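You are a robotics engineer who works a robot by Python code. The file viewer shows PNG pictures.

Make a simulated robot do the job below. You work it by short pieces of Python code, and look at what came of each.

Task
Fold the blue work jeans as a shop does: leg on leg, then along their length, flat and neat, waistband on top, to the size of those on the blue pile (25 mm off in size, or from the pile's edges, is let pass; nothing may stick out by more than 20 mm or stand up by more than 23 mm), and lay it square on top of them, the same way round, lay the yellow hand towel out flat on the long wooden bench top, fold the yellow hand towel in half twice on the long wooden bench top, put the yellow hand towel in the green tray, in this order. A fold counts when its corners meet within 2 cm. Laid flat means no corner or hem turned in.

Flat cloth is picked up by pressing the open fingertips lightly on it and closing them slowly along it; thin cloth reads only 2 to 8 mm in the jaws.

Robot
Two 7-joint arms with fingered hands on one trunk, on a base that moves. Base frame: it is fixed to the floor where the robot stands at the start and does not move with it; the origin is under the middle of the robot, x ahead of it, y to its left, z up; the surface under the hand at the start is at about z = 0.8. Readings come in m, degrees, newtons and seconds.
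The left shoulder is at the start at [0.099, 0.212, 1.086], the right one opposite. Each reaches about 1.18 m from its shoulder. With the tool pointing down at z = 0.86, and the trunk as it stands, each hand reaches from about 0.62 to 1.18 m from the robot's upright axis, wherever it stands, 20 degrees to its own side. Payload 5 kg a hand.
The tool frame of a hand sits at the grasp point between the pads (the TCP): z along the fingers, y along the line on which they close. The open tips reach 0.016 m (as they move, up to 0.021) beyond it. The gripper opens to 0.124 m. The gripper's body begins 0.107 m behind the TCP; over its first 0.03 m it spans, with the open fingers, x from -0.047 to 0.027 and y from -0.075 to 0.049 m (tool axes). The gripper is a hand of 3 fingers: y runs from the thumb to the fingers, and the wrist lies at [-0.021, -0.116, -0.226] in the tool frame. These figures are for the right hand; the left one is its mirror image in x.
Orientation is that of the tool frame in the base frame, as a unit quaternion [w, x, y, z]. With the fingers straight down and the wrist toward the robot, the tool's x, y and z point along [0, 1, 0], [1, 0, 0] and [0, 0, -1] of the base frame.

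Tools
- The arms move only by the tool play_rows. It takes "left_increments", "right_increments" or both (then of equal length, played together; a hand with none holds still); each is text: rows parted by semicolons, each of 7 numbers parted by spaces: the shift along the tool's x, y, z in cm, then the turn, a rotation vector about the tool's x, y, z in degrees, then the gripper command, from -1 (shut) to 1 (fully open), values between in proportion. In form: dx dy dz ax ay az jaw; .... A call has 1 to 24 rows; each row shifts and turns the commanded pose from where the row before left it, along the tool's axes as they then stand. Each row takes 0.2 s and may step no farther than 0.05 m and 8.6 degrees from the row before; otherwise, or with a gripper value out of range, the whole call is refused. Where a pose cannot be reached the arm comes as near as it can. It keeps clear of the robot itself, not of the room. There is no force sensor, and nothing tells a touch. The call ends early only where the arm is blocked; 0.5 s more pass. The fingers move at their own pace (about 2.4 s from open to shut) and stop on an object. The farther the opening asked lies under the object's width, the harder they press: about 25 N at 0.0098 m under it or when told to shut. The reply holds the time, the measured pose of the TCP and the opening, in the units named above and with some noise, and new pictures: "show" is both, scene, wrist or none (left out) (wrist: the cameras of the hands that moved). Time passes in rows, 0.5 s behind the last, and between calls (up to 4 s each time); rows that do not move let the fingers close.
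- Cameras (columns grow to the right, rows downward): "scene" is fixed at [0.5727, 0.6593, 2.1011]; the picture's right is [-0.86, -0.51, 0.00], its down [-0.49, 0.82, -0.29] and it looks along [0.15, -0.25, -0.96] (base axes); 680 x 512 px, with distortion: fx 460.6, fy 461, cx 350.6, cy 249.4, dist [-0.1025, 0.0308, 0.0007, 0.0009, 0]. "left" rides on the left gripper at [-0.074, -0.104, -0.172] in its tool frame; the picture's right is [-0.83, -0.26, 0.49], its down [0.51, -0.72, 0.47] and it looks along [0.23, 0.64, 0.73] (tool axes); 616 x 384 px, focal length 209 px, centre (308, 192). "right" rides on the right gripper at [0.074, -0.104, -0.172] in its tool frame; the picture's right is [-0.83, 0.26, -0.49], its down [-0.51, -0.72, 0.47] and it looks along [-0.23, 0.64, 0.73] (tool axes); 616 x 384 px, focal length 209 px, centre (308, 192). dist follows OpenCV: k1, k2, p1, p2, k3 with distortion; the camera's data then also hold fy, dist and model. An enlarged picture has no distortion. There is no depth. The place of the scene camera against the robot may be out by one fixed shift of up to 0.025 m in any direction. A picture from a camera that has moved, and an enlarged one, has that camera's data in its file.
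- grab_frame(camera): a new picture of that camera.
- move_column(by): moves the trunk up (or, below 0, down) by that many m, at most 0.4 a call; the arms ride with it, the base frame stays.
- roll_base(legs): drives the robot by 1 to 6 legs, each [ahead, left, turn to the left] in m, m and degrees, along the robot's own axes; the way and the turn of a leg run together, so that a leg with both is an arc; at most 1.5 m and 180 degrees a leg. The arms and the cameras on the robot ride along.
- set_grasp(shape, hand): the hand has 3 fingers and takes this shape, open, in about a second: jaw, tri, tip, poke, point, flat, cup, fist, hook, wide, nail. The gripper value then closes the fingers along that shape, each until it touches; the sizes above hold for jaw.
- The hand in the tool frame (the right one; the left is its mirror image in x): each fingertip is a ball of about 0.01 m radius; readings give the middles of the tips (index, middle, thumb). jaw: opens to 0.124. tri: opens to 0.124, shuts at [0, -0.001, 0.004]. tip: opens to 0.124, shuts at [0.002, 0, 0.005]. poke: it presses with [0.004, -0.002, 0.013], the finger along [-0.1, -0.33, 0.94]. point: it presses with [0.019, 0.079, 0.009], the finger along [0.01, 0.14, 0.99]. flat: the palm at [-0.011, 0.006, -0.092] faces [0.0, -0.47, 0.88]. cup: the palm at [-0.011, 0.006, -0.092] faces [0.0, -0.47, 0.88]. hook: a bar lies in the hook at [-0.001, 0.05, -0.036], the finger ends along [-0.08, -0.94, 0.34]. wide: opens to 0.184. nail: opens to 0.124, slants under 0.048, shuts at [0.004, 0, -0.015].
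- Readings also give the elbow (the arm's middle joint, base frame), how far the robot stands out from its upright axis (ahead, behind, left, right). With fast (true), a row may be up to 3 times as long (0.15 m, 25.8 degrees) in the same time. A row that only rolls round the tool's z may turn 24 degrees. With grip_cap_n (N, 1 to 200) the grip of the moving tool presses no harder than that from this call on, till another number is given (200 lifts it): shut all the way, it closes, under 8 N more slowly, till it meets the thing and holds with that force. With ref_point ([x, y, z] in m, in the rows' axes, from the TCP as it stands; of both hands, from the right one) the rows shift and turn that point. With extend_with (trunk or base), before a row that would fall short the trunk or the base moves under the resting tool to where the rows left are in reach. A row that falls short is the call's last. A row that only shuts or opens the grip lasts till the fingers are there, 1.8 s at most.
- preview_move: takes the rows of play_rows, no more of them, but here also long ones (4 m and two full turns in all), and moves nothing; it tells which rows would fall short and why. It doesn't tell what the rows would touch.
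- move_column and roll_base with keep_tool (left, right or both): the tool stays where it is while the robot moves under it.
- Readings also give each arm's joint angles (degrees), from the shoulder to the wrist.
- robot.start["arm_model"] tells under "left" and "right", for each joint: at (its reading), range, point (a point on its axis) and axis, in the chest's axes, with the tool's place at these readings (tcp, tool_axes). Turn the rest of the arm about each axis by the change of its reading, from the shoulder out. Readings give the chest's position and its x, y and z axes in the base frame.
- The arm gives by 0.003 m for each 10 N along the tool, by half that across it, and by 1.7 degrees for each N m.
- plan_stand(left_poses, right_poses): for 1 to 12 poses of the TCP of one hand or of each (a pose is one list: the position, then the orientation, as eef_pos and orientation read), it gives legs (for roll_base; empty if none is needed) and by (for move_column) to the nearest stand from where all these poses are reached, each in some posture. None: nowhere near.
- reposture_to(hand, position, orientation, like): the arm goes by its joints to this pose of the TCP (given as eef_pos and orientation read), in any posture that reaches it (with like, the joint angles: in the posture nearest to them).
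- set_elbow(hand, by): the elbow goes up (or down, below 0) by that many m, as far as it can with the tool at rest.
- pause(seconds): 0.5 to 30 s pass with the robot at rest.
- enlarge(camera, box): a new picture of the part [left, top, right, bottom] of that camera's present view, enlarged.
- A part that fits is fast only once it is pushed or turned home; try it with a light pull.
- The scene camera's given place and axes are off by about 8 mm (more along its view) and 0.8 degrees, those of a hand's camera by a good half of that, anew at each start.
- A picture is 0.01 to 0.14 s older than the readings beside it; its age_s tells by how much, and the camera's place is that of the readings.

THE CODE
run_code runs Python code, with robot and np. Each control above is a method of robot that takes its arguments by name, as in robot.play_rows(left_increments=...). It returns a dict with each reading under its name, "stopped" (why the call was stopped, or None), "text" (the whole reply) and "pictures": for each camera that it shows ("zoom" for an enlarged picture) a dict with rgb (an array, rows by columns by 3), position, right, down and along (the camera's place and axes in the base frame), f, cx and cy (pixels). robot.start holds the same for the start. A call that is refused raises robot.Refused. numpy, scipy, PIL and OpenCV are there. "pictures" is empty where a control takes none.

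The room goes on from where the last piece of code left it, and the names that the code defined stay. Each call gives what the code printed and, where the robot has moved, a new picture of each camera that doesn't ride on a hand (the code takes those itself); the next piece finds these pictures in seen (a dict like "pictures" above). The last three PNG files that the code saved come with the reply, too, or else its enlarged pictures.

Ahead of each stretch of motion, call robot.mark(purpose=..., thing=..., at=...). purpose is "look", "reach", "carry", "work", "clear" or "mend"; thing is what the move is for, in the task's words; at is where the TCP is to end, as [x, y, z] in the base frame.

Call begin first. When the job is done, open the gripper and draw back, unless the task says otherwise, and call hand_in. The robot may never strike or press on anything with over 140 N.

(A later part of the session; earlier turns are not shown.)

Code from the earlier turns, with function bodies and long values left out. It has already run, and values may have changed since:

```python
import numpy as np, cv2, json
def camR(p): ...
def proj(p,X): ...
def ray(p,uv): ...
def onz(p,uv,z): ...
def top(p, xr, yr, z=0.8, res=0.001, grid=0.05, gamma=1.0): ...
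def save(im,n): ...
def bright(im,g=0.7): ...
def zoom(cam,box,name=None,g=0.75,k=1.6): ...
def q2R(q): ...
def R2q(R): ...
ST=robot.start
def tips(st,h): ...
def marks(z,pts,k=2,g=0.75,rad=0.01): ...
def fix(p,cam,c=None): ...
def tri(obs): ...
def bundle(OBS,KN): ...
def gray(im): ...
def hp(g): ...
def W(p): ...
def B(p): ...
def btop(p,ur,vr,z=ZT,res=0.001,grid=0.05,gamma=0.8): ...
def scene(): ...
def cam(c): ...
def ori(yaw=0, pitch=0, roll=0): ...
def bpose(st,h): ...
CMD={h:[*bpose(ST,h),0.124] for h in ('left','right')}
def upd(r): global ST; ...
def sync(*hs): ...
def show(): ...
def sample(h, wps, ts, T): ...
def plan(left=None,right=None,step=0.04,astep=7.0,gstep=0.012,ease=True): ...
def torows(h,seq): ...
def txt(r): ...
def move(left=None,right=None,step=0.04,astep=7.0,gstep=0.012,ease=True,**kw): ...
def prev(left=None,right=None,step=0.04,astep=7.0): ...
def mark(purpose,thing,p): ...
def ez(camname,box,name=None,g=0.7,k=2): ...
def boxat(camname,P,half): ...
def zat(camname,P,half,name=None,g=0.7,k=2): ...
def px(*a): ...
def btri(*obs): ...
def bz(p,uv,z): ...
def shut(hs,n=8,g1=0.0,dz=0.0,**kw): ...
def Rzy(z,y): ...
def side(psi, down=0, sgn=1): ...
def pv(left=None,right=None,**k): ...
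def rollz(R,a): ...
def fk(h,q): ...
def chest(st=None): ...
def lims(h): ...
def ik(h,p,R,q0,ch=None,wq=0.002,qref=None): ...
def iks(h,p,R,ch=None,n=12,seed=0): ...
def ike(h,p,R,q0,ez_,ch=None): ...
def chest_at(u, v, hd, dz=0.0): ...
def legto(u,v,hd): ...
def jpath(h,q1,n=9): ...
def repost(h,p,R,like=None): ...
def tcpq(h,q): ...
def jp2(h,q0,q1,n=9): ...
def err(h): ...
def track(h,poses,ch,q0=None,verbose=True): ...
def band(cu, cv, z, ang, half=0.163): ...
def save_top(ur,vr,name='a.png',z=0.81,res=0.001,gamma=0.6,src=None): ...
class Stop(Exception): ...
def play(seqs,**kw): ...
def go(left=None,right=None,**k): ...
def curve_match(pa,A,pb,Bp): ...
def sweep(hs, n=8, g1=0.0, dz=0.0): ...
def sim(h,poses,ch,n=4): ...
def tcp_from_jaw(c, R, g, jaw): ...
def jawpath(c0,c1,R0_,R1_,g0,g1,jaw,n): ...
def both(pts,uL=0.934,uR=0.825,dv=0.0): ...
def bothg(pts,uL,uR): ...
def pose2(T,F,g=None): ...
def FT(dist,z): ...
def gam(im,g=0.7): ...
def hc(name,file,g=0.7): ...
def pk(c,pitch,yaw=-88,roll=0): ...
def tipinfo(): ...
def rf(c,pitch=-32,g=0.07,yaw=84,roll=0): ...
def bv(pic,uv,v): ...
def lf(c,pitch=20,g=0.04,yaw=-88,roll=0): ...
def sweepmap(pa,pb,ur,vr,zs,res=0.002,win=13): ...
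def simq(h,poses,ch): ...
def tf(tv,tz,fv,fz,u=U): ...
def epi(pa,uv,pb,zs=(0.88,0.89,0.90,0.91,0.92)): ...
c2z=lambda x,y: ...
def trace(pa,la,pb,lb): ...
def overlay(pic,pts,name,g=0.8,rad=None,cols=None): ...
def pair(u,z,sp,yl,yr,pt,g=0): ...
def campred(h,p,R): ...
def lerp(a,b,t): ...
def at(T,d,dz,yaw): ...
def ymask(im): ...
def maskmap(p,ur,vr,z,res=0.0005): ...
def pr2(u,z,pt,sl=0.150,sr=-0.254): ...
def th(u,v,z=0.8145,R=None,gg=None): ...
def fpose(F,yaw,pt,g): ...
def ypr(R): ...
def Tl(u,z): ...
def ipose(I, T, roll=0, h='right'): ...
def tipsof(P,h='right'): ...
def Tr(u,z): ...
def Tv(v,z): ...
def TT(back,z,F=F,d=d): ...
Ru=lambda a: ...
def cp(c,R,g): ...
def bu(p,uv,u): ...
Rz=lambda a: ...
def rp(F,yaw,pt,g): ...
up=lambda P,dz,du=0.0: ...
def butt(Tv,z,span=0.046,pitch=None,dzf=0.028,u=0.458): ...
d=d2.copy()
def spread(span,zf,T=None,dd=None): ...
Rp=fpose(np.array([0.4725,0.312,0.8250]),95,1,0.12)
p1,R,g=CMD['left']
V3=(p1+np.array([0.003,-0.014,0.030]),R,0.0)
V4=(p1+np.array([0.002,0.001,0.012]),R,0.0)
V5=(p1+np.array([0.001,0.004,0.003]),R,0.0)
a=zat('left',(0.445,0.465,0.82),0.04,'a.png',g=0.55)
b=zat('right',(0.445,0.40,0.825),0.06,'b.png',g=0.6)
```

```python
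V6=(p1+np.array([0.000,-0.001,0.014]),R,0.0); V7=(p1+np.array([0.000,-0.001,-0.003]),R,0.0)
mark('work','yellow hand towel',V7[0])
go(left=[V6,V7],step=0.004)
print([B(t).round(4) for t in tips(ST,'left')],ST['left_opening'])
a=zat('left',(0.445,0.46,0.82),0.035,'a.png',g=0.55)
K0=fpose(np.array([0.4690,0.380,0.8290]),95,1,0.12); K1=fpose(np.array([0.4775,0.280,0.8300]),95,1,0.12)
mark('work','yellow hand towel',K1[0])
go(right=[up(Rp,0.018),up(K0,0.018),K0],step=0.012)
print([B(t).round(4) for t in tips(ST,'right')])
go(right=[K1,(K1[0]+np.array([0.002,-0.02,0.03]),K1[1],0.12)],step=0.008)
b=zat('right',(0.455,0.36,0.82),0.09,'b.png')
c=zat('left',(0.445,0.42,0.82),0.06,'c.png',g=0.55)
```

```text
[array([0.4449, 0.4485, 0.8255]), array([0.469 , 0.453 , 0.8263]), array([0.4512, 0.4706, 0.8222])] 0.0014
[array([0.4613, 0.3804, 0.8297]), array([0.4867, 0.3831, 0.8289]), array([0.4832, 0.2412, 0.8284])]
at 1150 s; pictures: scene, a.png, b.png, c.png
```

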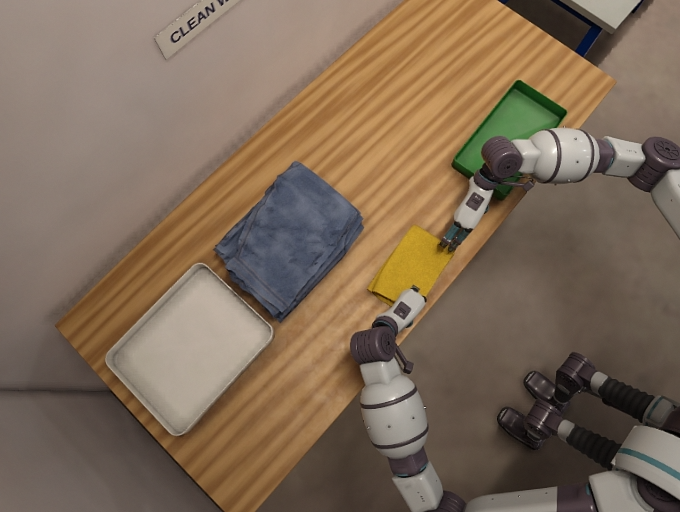

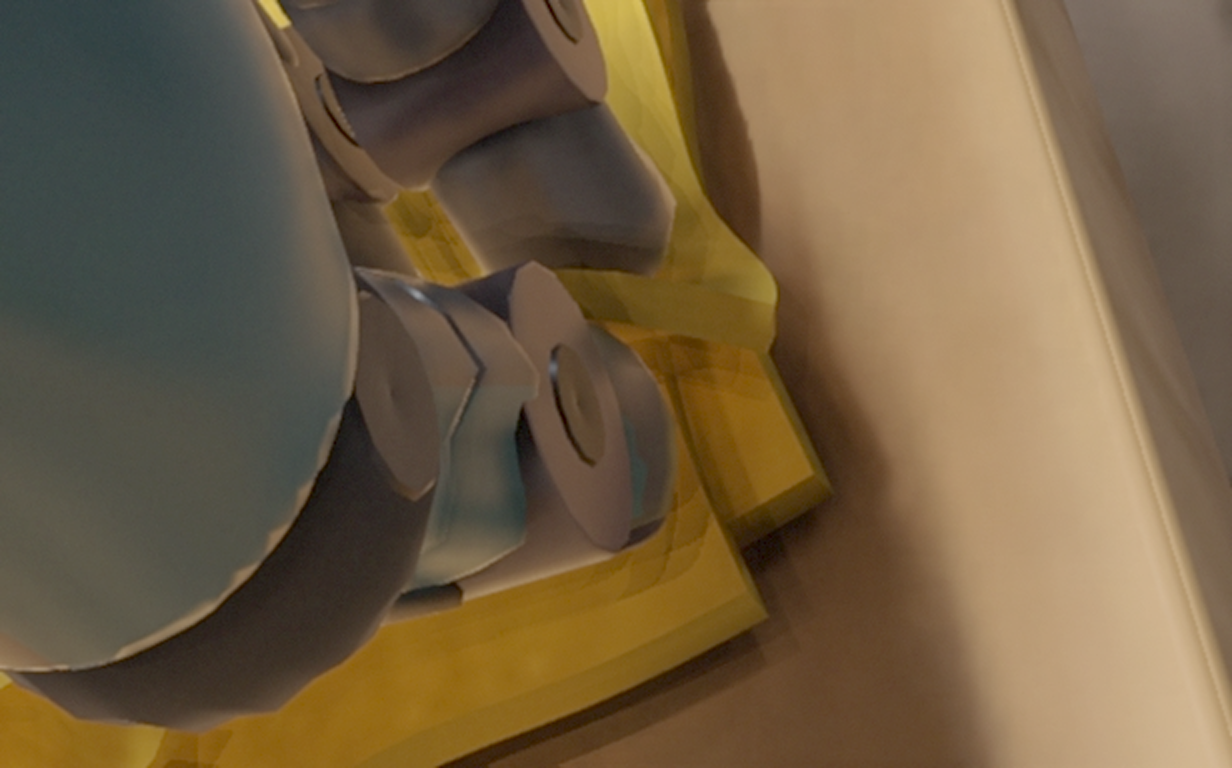

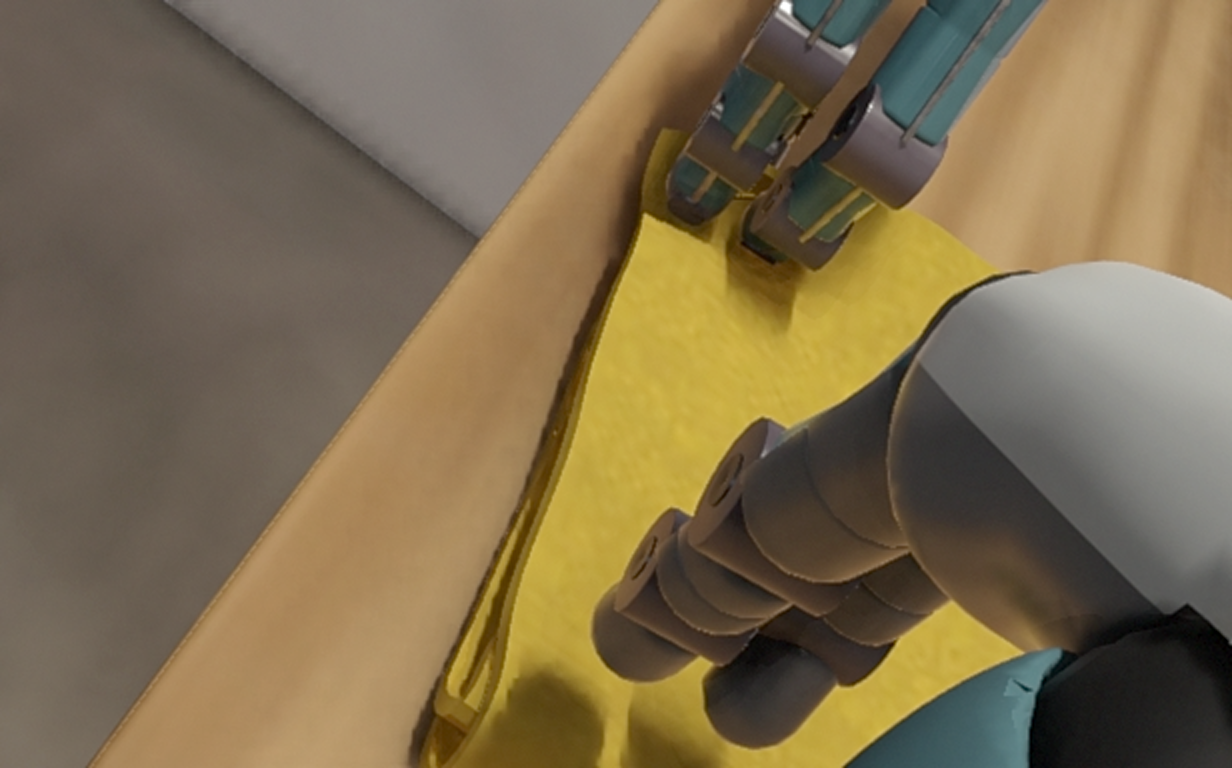

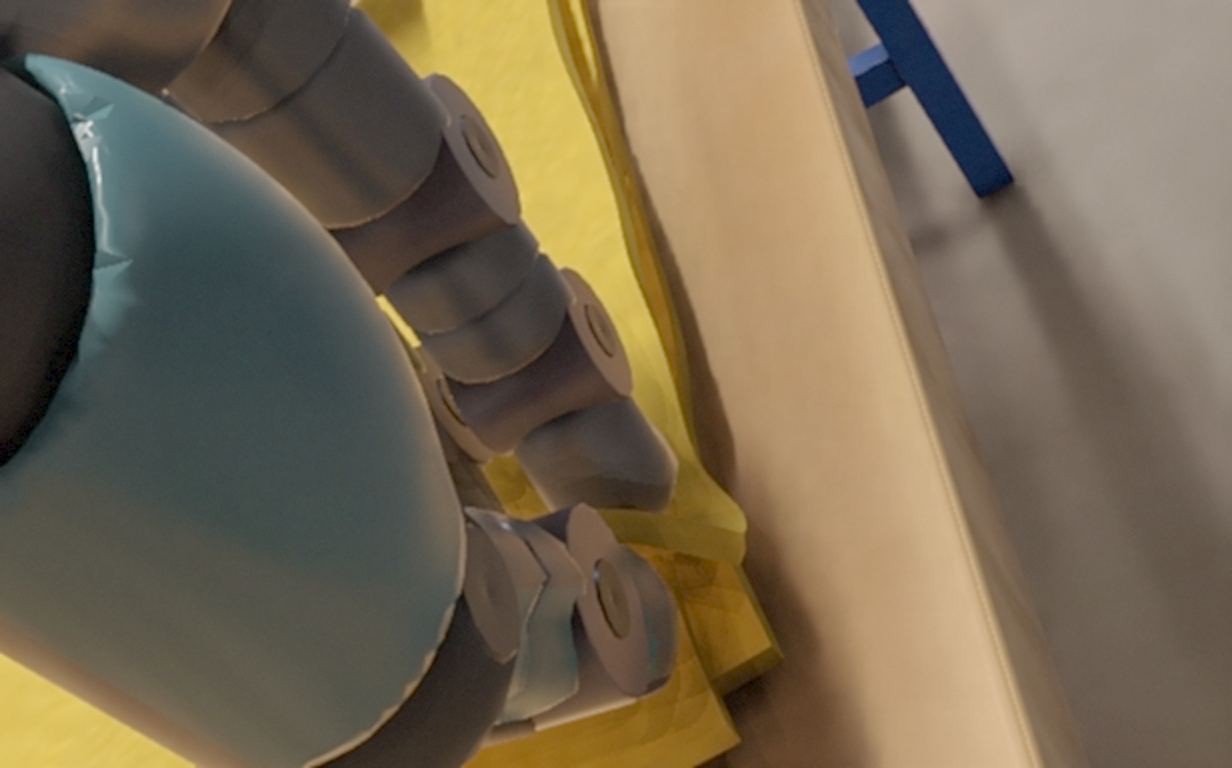

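```python
print('L1',bz(a,(835,493),0.801).round(4),'L2',bz(a,(768,617),0.8045).round(4))
print(tipsof(CMD['left'],'left'))
F=np.array([0.4545,0.4500,0.8262])
E5=pose2(TT(0.038,0.8228,F,d),F); E6=pose2(TT(0.064,0.8228,F,d),F)
print(tipsof(E5,'left'))
mark('clear','yellow hand towel',E6[0])
go(left=[E5,E6],step=0.003,gstep=0.005,astep=2)
print([B(t).round(4) for t in tips(ST,'left')],ST['left_opening'])
a=zat('left',(0.445,0.465,0.815),0.03,'a.png',g=0.55)
b=zat('right',(0.44,0.45,0.82),0.045,'b.png')
```

```text
L1 [0.4338 0.4647 0.801 ] L2 [0.4407 0.4771 0.8045]
[array([0.4475, 0.4494, 0.825 ]), array([0.4714, 0.4514, 0.8251]), array([0.4533, 0.47  , 0.822 ])]
[array([0.4465, 0.45  , 0.8261]), array([0.4704, 0.452 , 0.8261]), array([0.4505, 0.4879, 0.8228])]
[array([0.4454, 0.4465, 0.8262]), array([0.4698, 0.4507, 0.8278]), array([0.4484, 0.5137, 0.8234])] 0.0472
at 1152 s; pictures: scene, a.png, b.png
```

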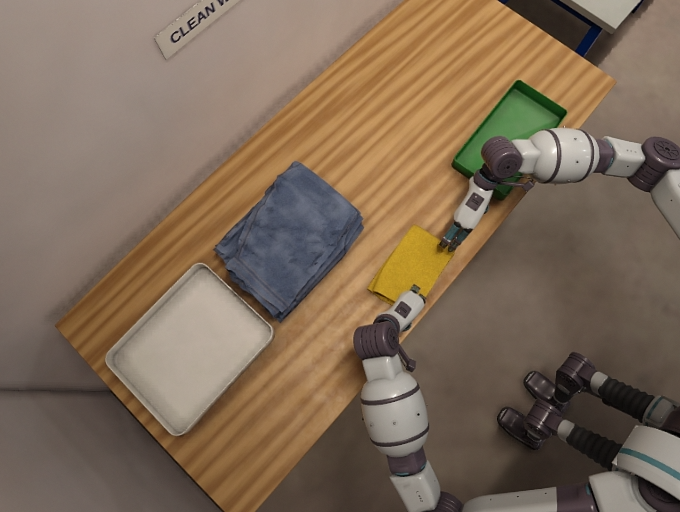

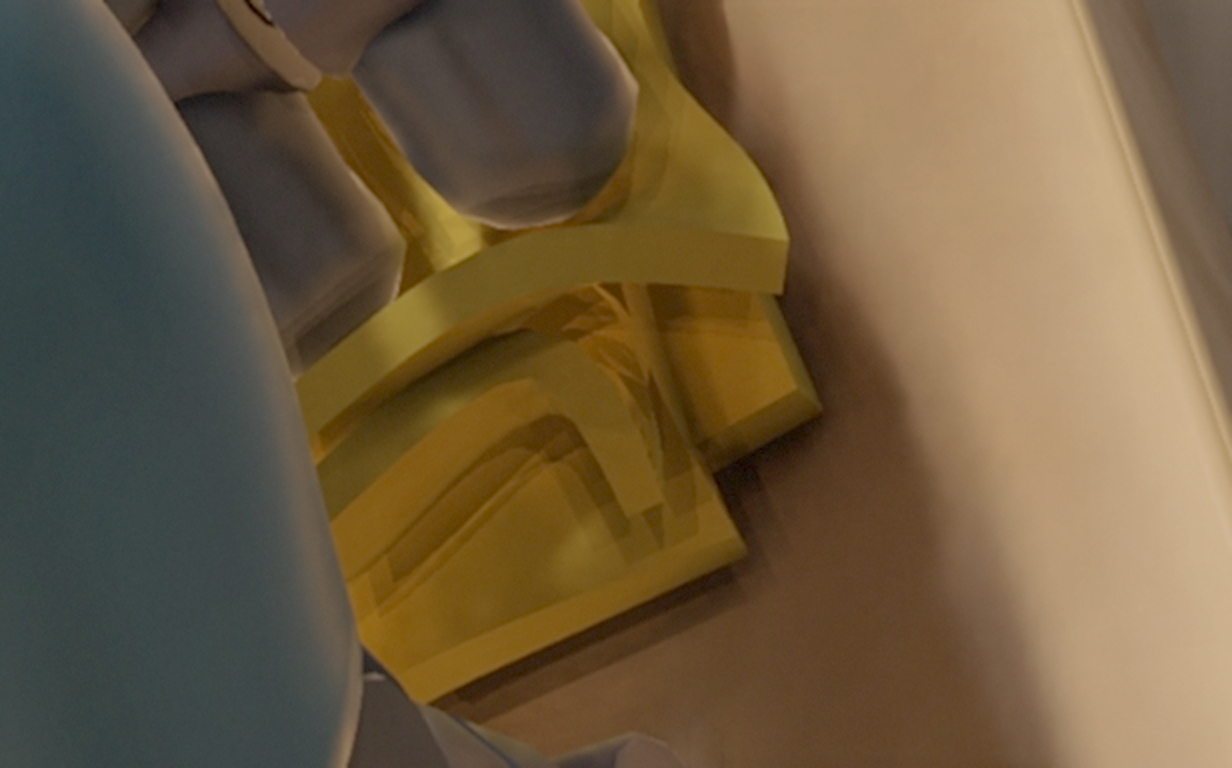

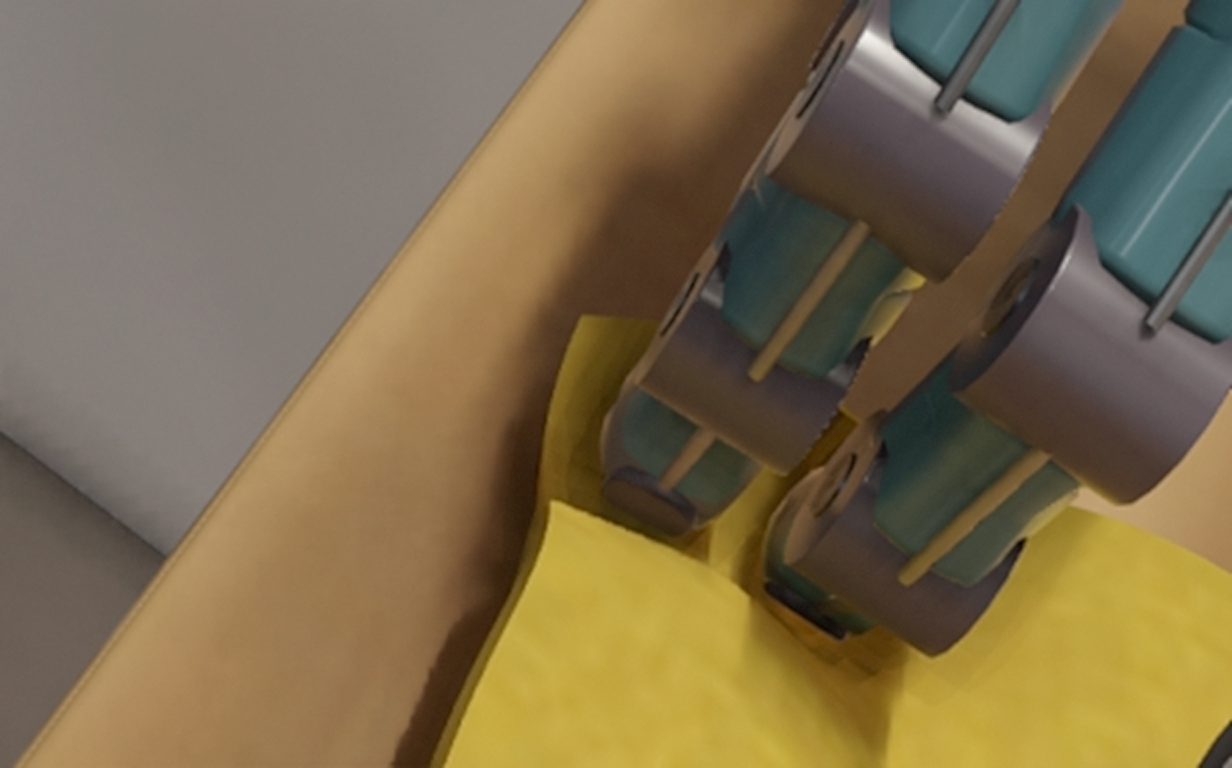

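```python
E7=up(E6,0.028)
mark('clear','yellow hand towel',E7[0])
go(left=[E7],step=0.005)
a=zat('left',(0.443,0.465,0.818),0.03,'a.png',g=0.55)
b=zat('right',(0.44,0.43,0.82),0.06,'b.png')
c=zat('left',(0.50,0.46,0.82),0.085,'c.png',g=0.6)
```

```text
at 1154 s; pictures: scene, a.png, b.png, c.png
```

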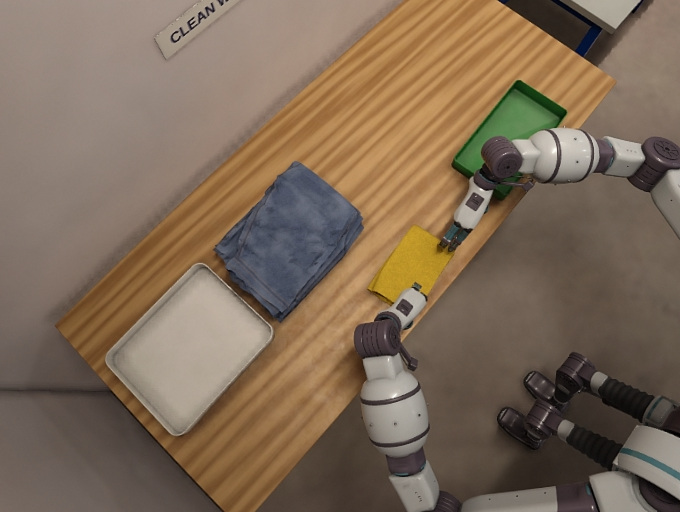

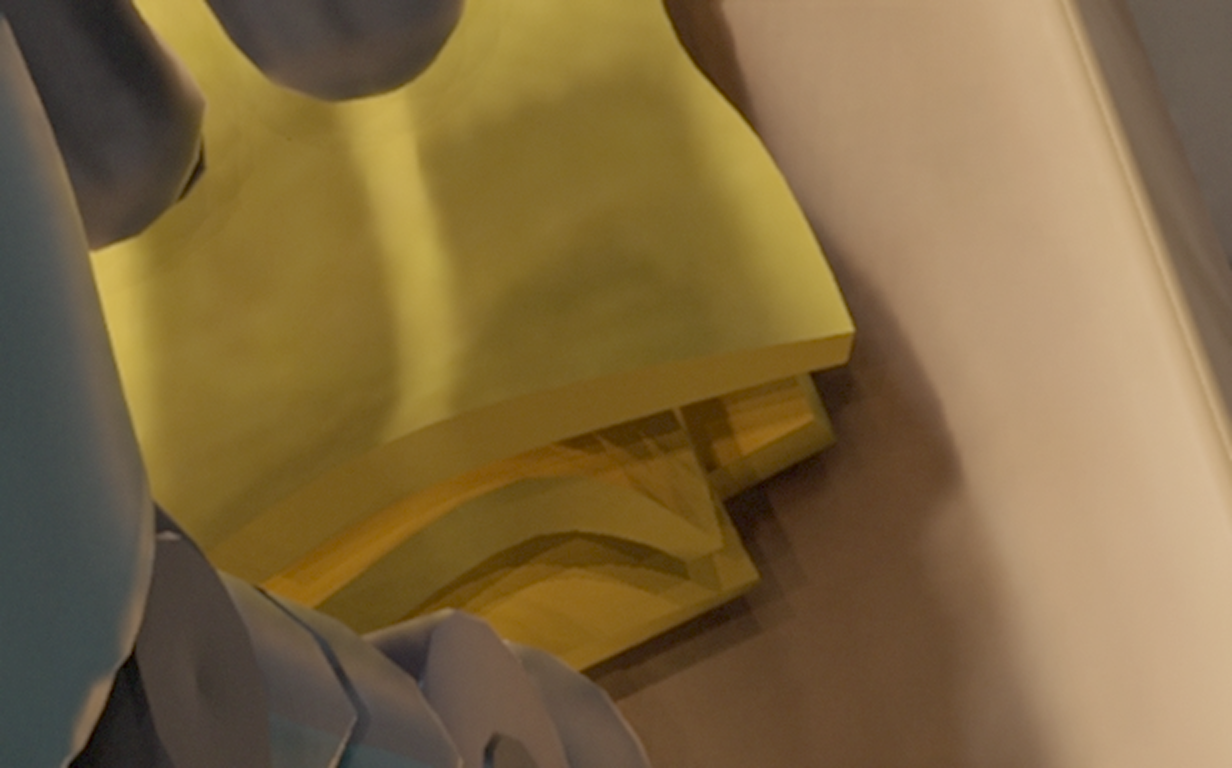

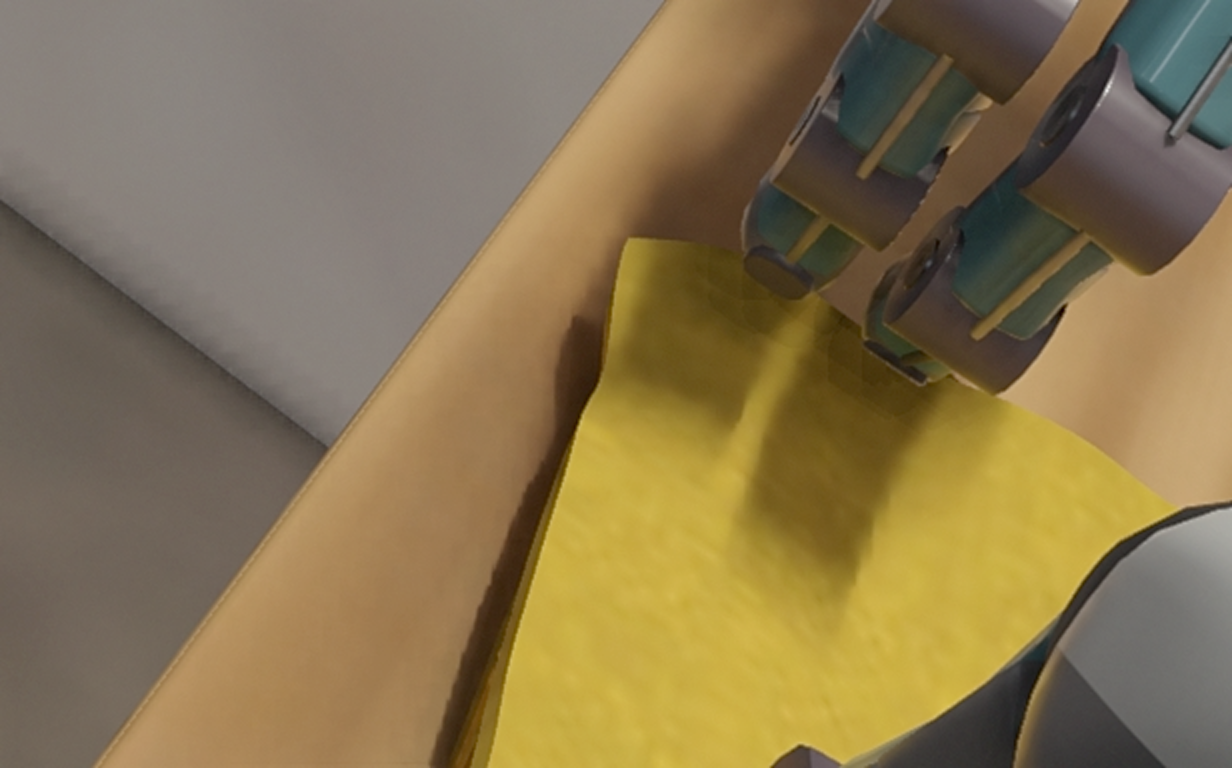

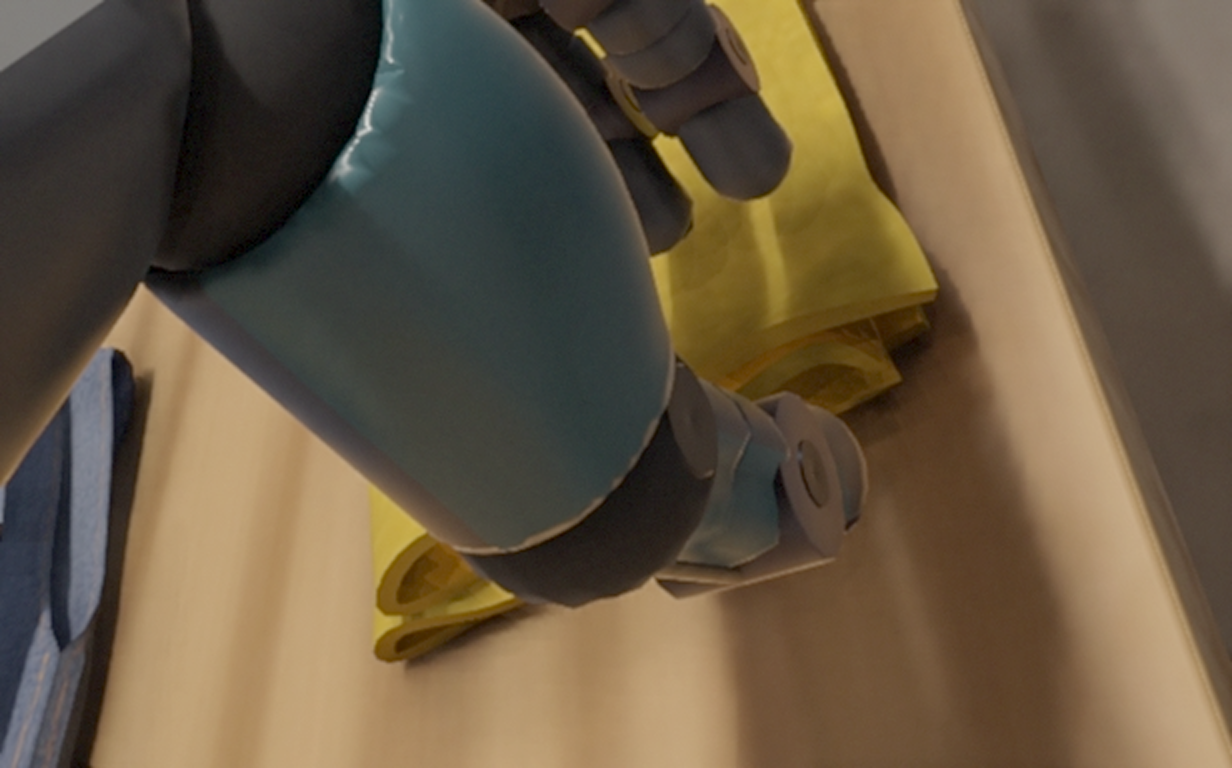

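```python
print('L4',btri((a,(853,333)),(b,(628,238))))
print('L1',bz(a,(836,440),0.801).round(4),'L2',bz(a,(760,582),0.8055).round(4),'L3',[bz(a,(712,560),z).round(4) for z in (0.810,0.813)])
s=zat('scene',(0.52,0.38,0.815),0.16,'c.png')
b2=zat('right',(0.455,0.31,0.815),0.07,'b.png')
```

```text
L4 (array([0.4261, 0.4687, 0.8187]), [array([-23.,   9.]), array([-10.,  -5.])])
L1 [0.4331 0.4659 0.801 ] L2 [0.4406 0.4774 0.8055] L3 [array([0.4423, 0.4766, 0.81  ]), array([0.4412, 0.4783, 0.813 ])]
at 1154 s; pictures: c.png, b.png
```

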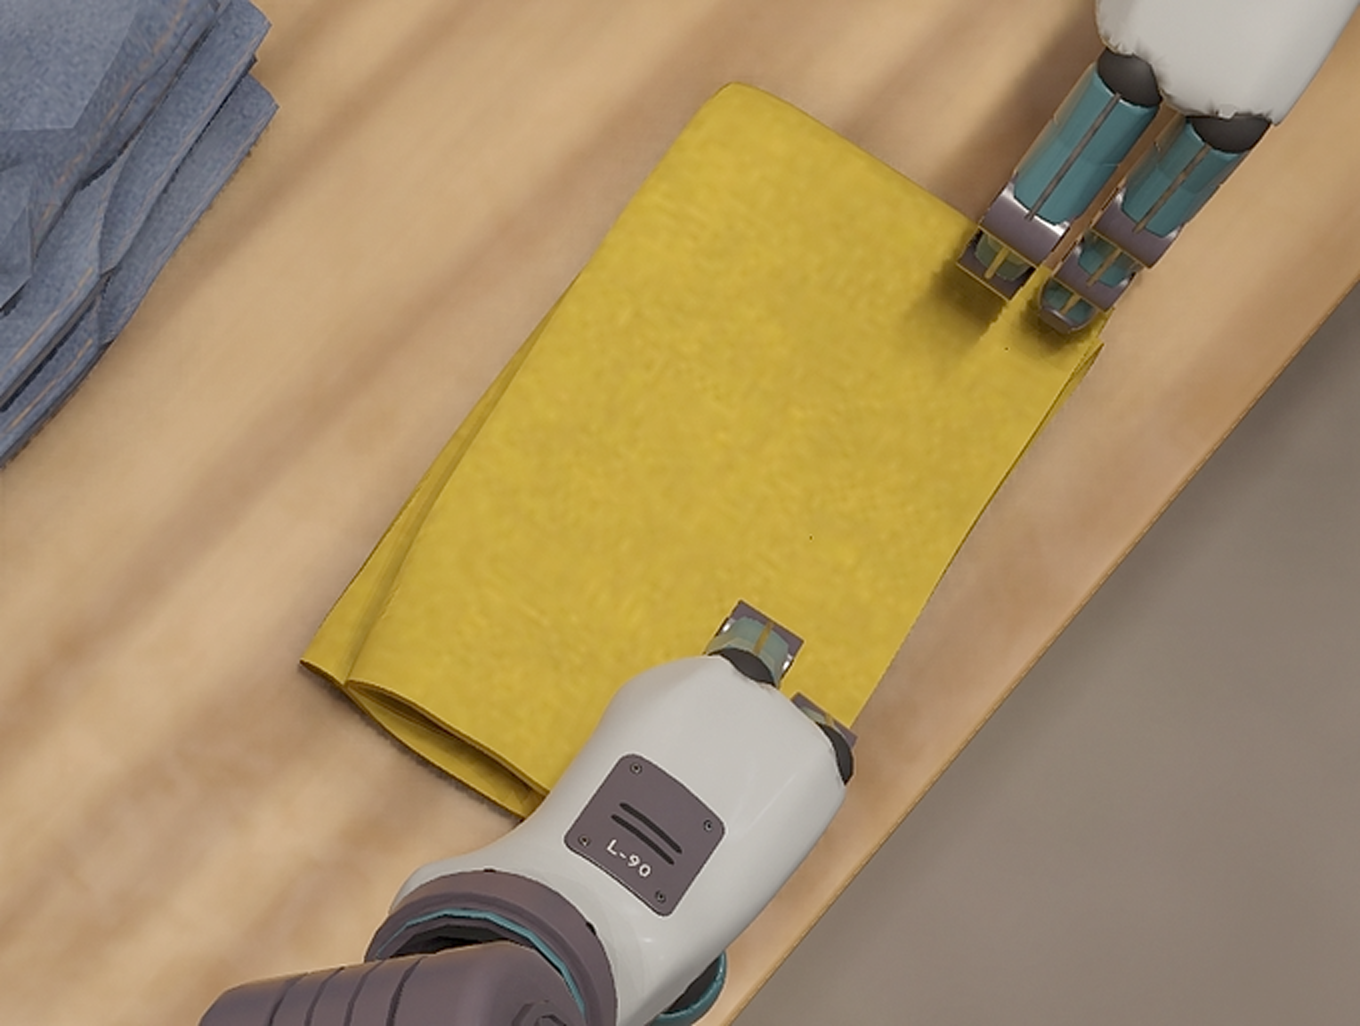

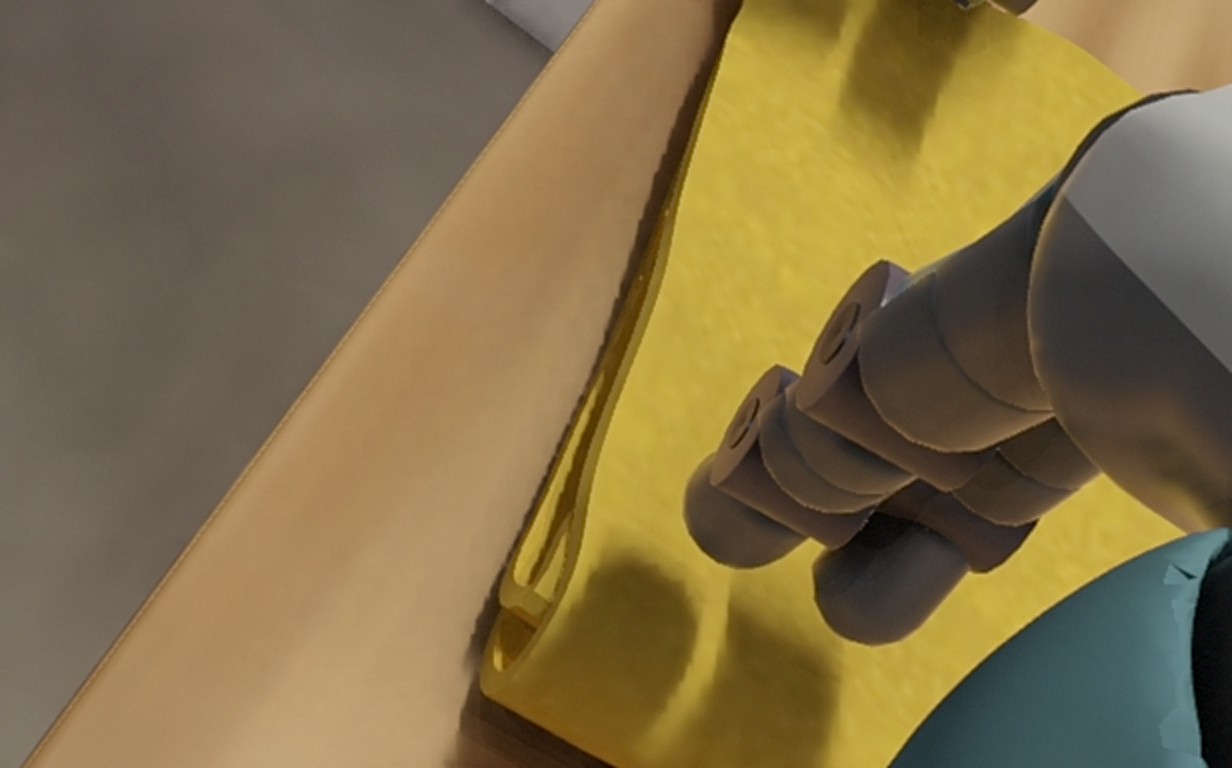

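```python
for uv in [(345,686),(375,620),(405,555),(450,470),(500,390),(545,320)]: print(bz(s,uv,0.826).round(4))
print('far top',btri((c,(376,597)),(s,(345,686))),'bot',btri((c,(374,648)),(s,(300,662))))
print('tube top',btri((c,(425,533)),(s,(390,685))))
Tt=np.array([0.542,0.476,0.8325]); Ft=np.array([0.5625,0.420,0.8325])
J0=pose2(Tt,Ft); print(ypr(J0[1]),J0[2],tipsof(J0,'left'))
sh=np.array([0.020,0.003,0]); J1=(J0[0]+sh,J0[1],J0[2])
print(pv(left=[up(J0,0.03),J0,J1]))
```

```text
[0.5631 0.4938 0.826 ]
[0.5699 0.4719 0.826 ]
[0.5764 0.45   0.826 ]
[0.5838 0.4198 0.826 ]
[0.589  0.3895 0.826 ]
[0.5933 0.3624 0.826 ]
far top (array([0.5621, 0.4918, 0.828 ]), [array([-3., 13.]), array([ 7., -4.])]) bot (array([0.5797, 0.4928, 0.8102]), [array([-1.,  8.]), array([ 4., -3.])])
tube top (array([0.5517, 0.4811, 0.8254]), [array([-4., 16.]), array([10., -5.])])
(np.float64(-69.9), np.float64(1.9), array([0.94, 0.34, 0.  ])) 0.03866783052868604 [array([0.5547, 0.4182, 0.8325]), array([0.5774, 0.4259, 0.8325]), array([0.542 , 0.476 , 0.8325])]
6 rows: every row is in reach
at 1154 s; pictures: scene
```

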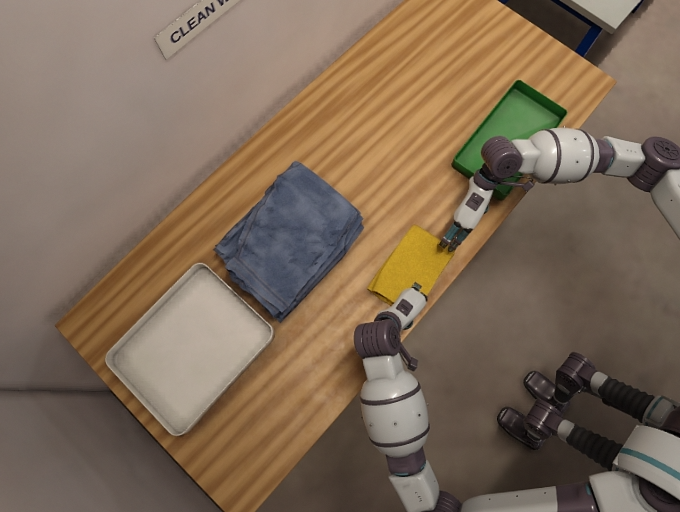

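```python
Tt=np.array([0.548,0.475,0.8365]); Ft=np.array([0.5505,0.420,0.8350])
J0=pose2(Tt,Ft); print(ypr(J0[1]),J0[2],tipsof(J0,'left'))
sh=np.array([0.016,0.002,0]); J1=(J0[0]+sh,J0[1],J0[2])
mark('work','yellow hand towel',J1[0])
go(left=[up(J0,0.028)],step=0.02)
a=zat('left',(0.51,0.47,0.82),0.09,'a.png',g=0.6)
go(left=[J0],step=0.006)
print([B(t).round(4) for t in tips(ST,'left')])
go(left=[J1],step=0.003)
print([B(t).round(4) for t in tips(ST,'left')])
b=zat('left',(0.51,0.47,0.82),0.09,'b.png',g=0.6)
s=zat('scene',(0.50,0.44,0.815),0.11,'c.png')
```

```text
(np.float64(-87.4), np.float64(0.5), array([1.  , 0.05, 0.  ])) 0.034059059200098926 [array([0.5425, 0.4206, 0.835 ]), array([0.5665, 0.4212, 0.835 ]), array([0.548 , 0.475 , 0.8365])]
[array([0.5418, 0.4209, 0.8345]), array([0.5664, 0.4221, 0.8347]), array([0.5468, 0.4767, 0.8347])]
[array([0.5585, 0.4227, 0.836 ]), array([0.583 , 0.4239, 0.8362]), array([0.5635, 0.4784, 0.8362])]
at 1159 s; pictures: scene, a.png, b.png, c.png
```

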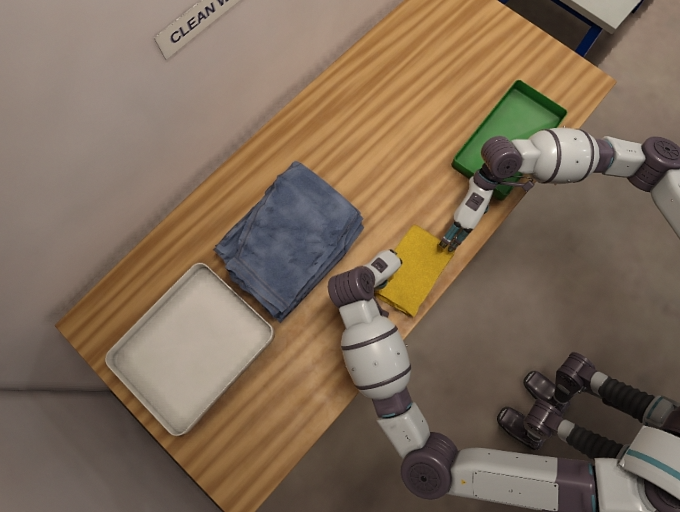

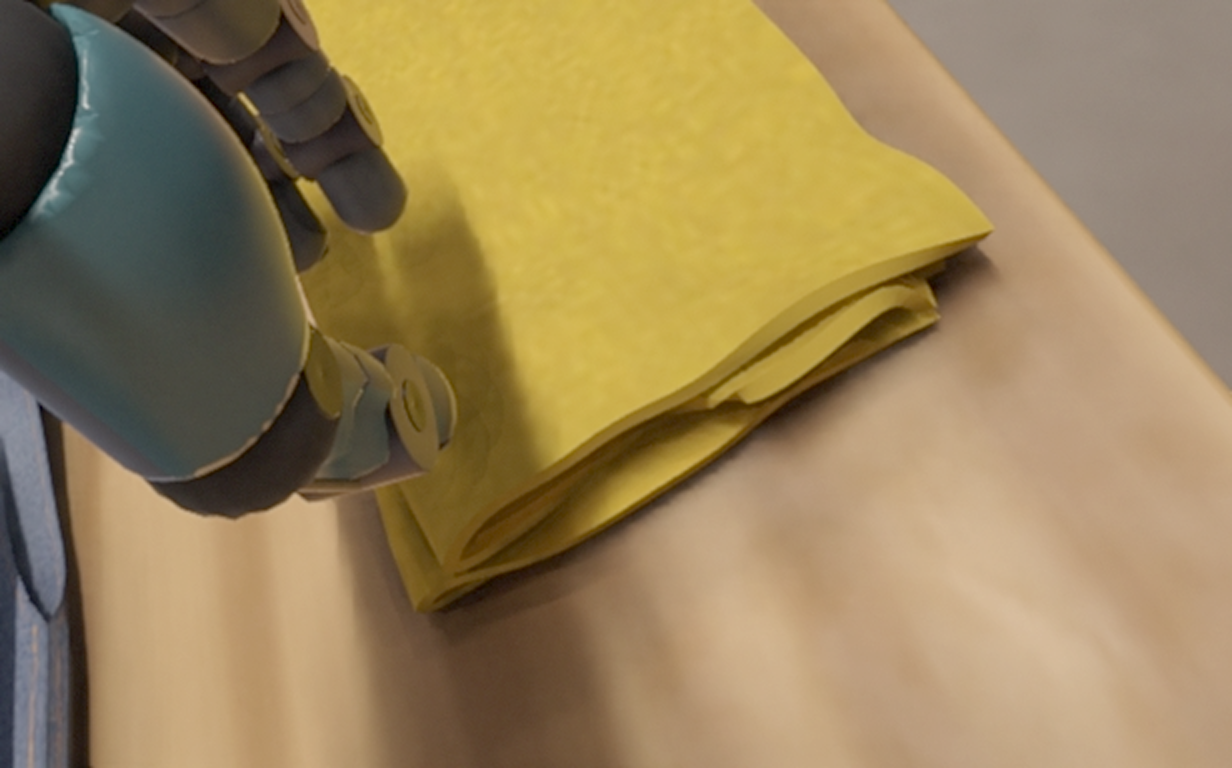

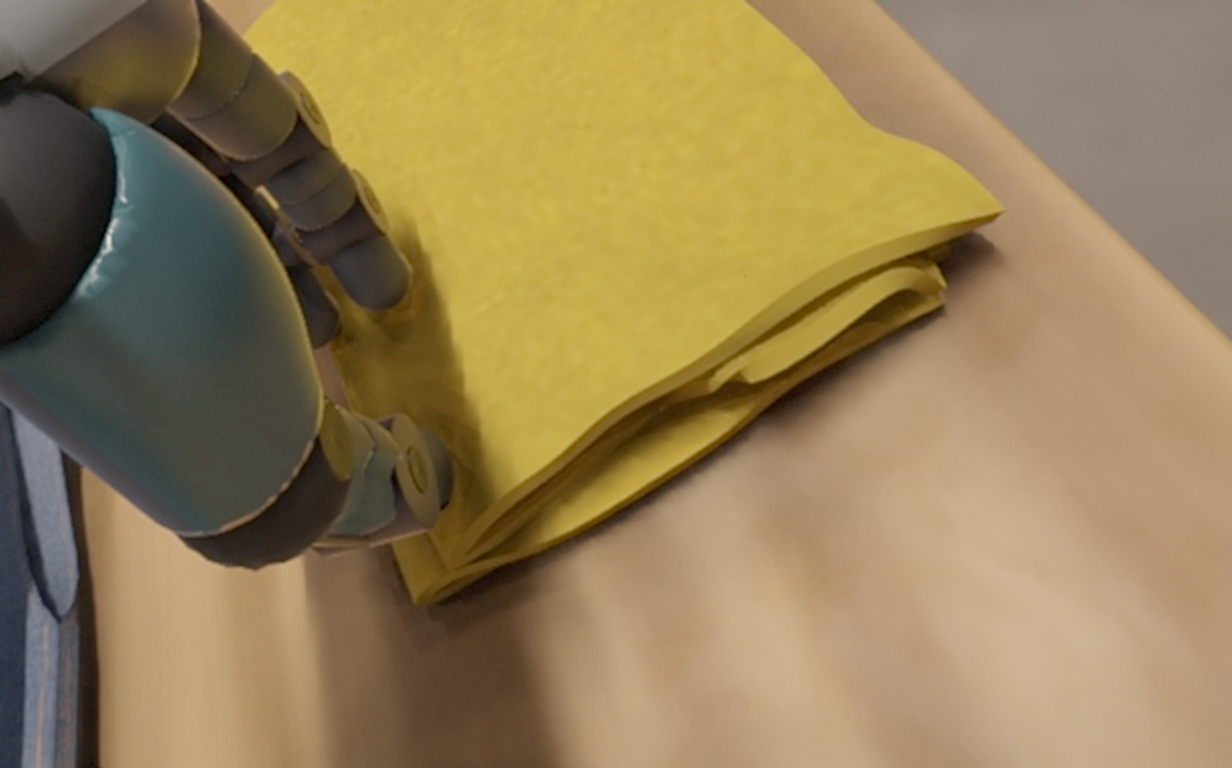

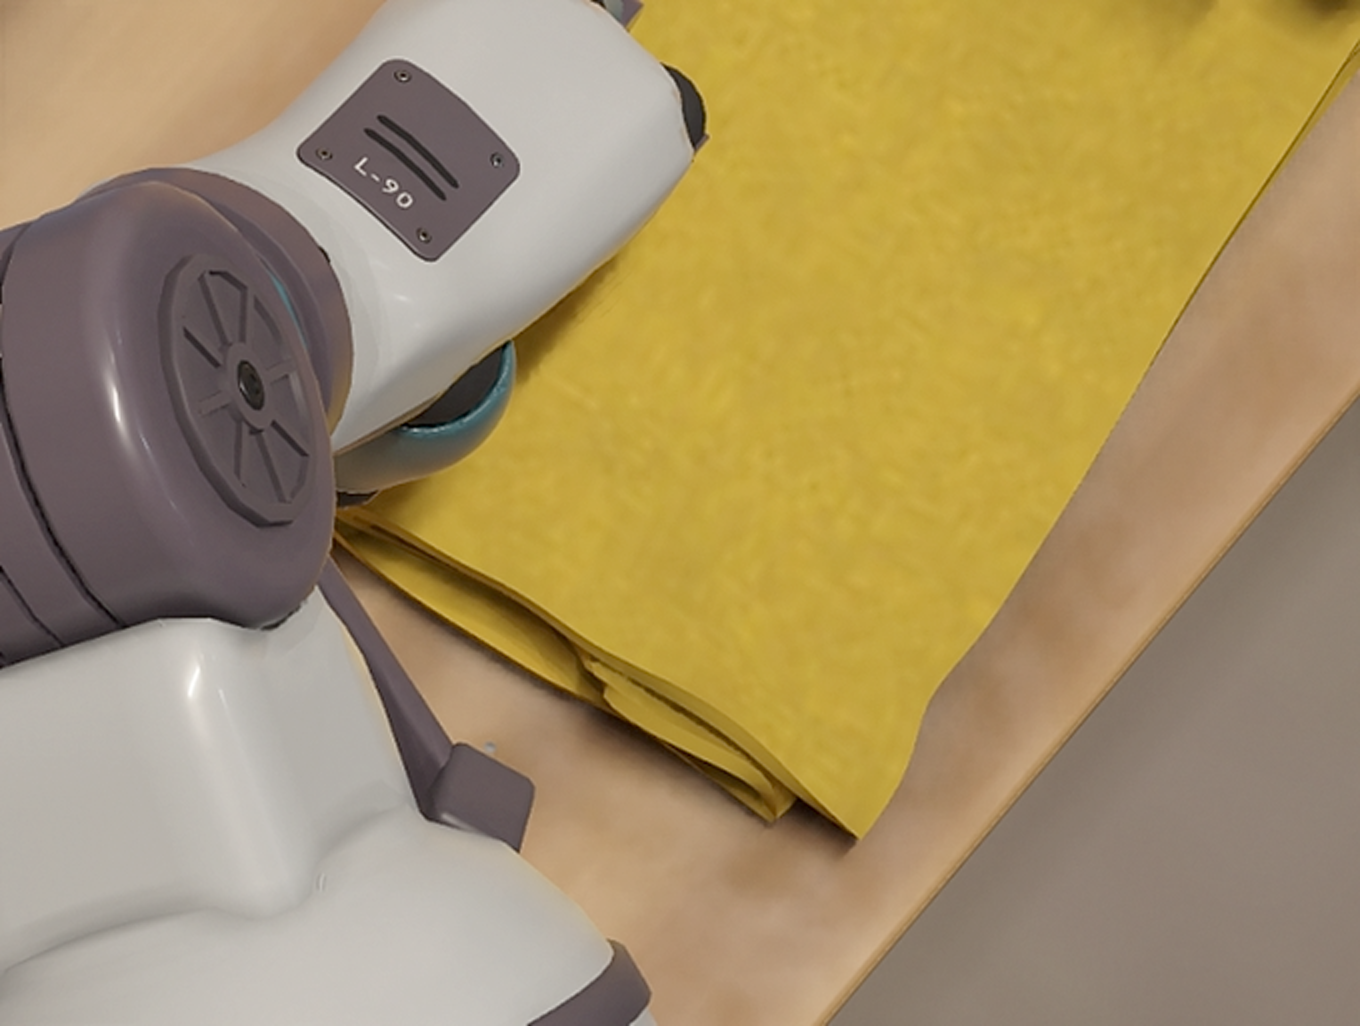

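```python
a=zat('left',(0.475,0.478,0.818),0.035,'a.png',g=0.55)
b=zat('left',(0.55,0.488,0.82),0.035,'b.png',g=0.55)
s=zat('scene',(0.465,0.475,0.815),0.045,'c.png')
print(B(a['position']))
```

```text
[0.4867 0.554  1.0079]
at 1159 s; pictures: a.png, b.png, c.png
```

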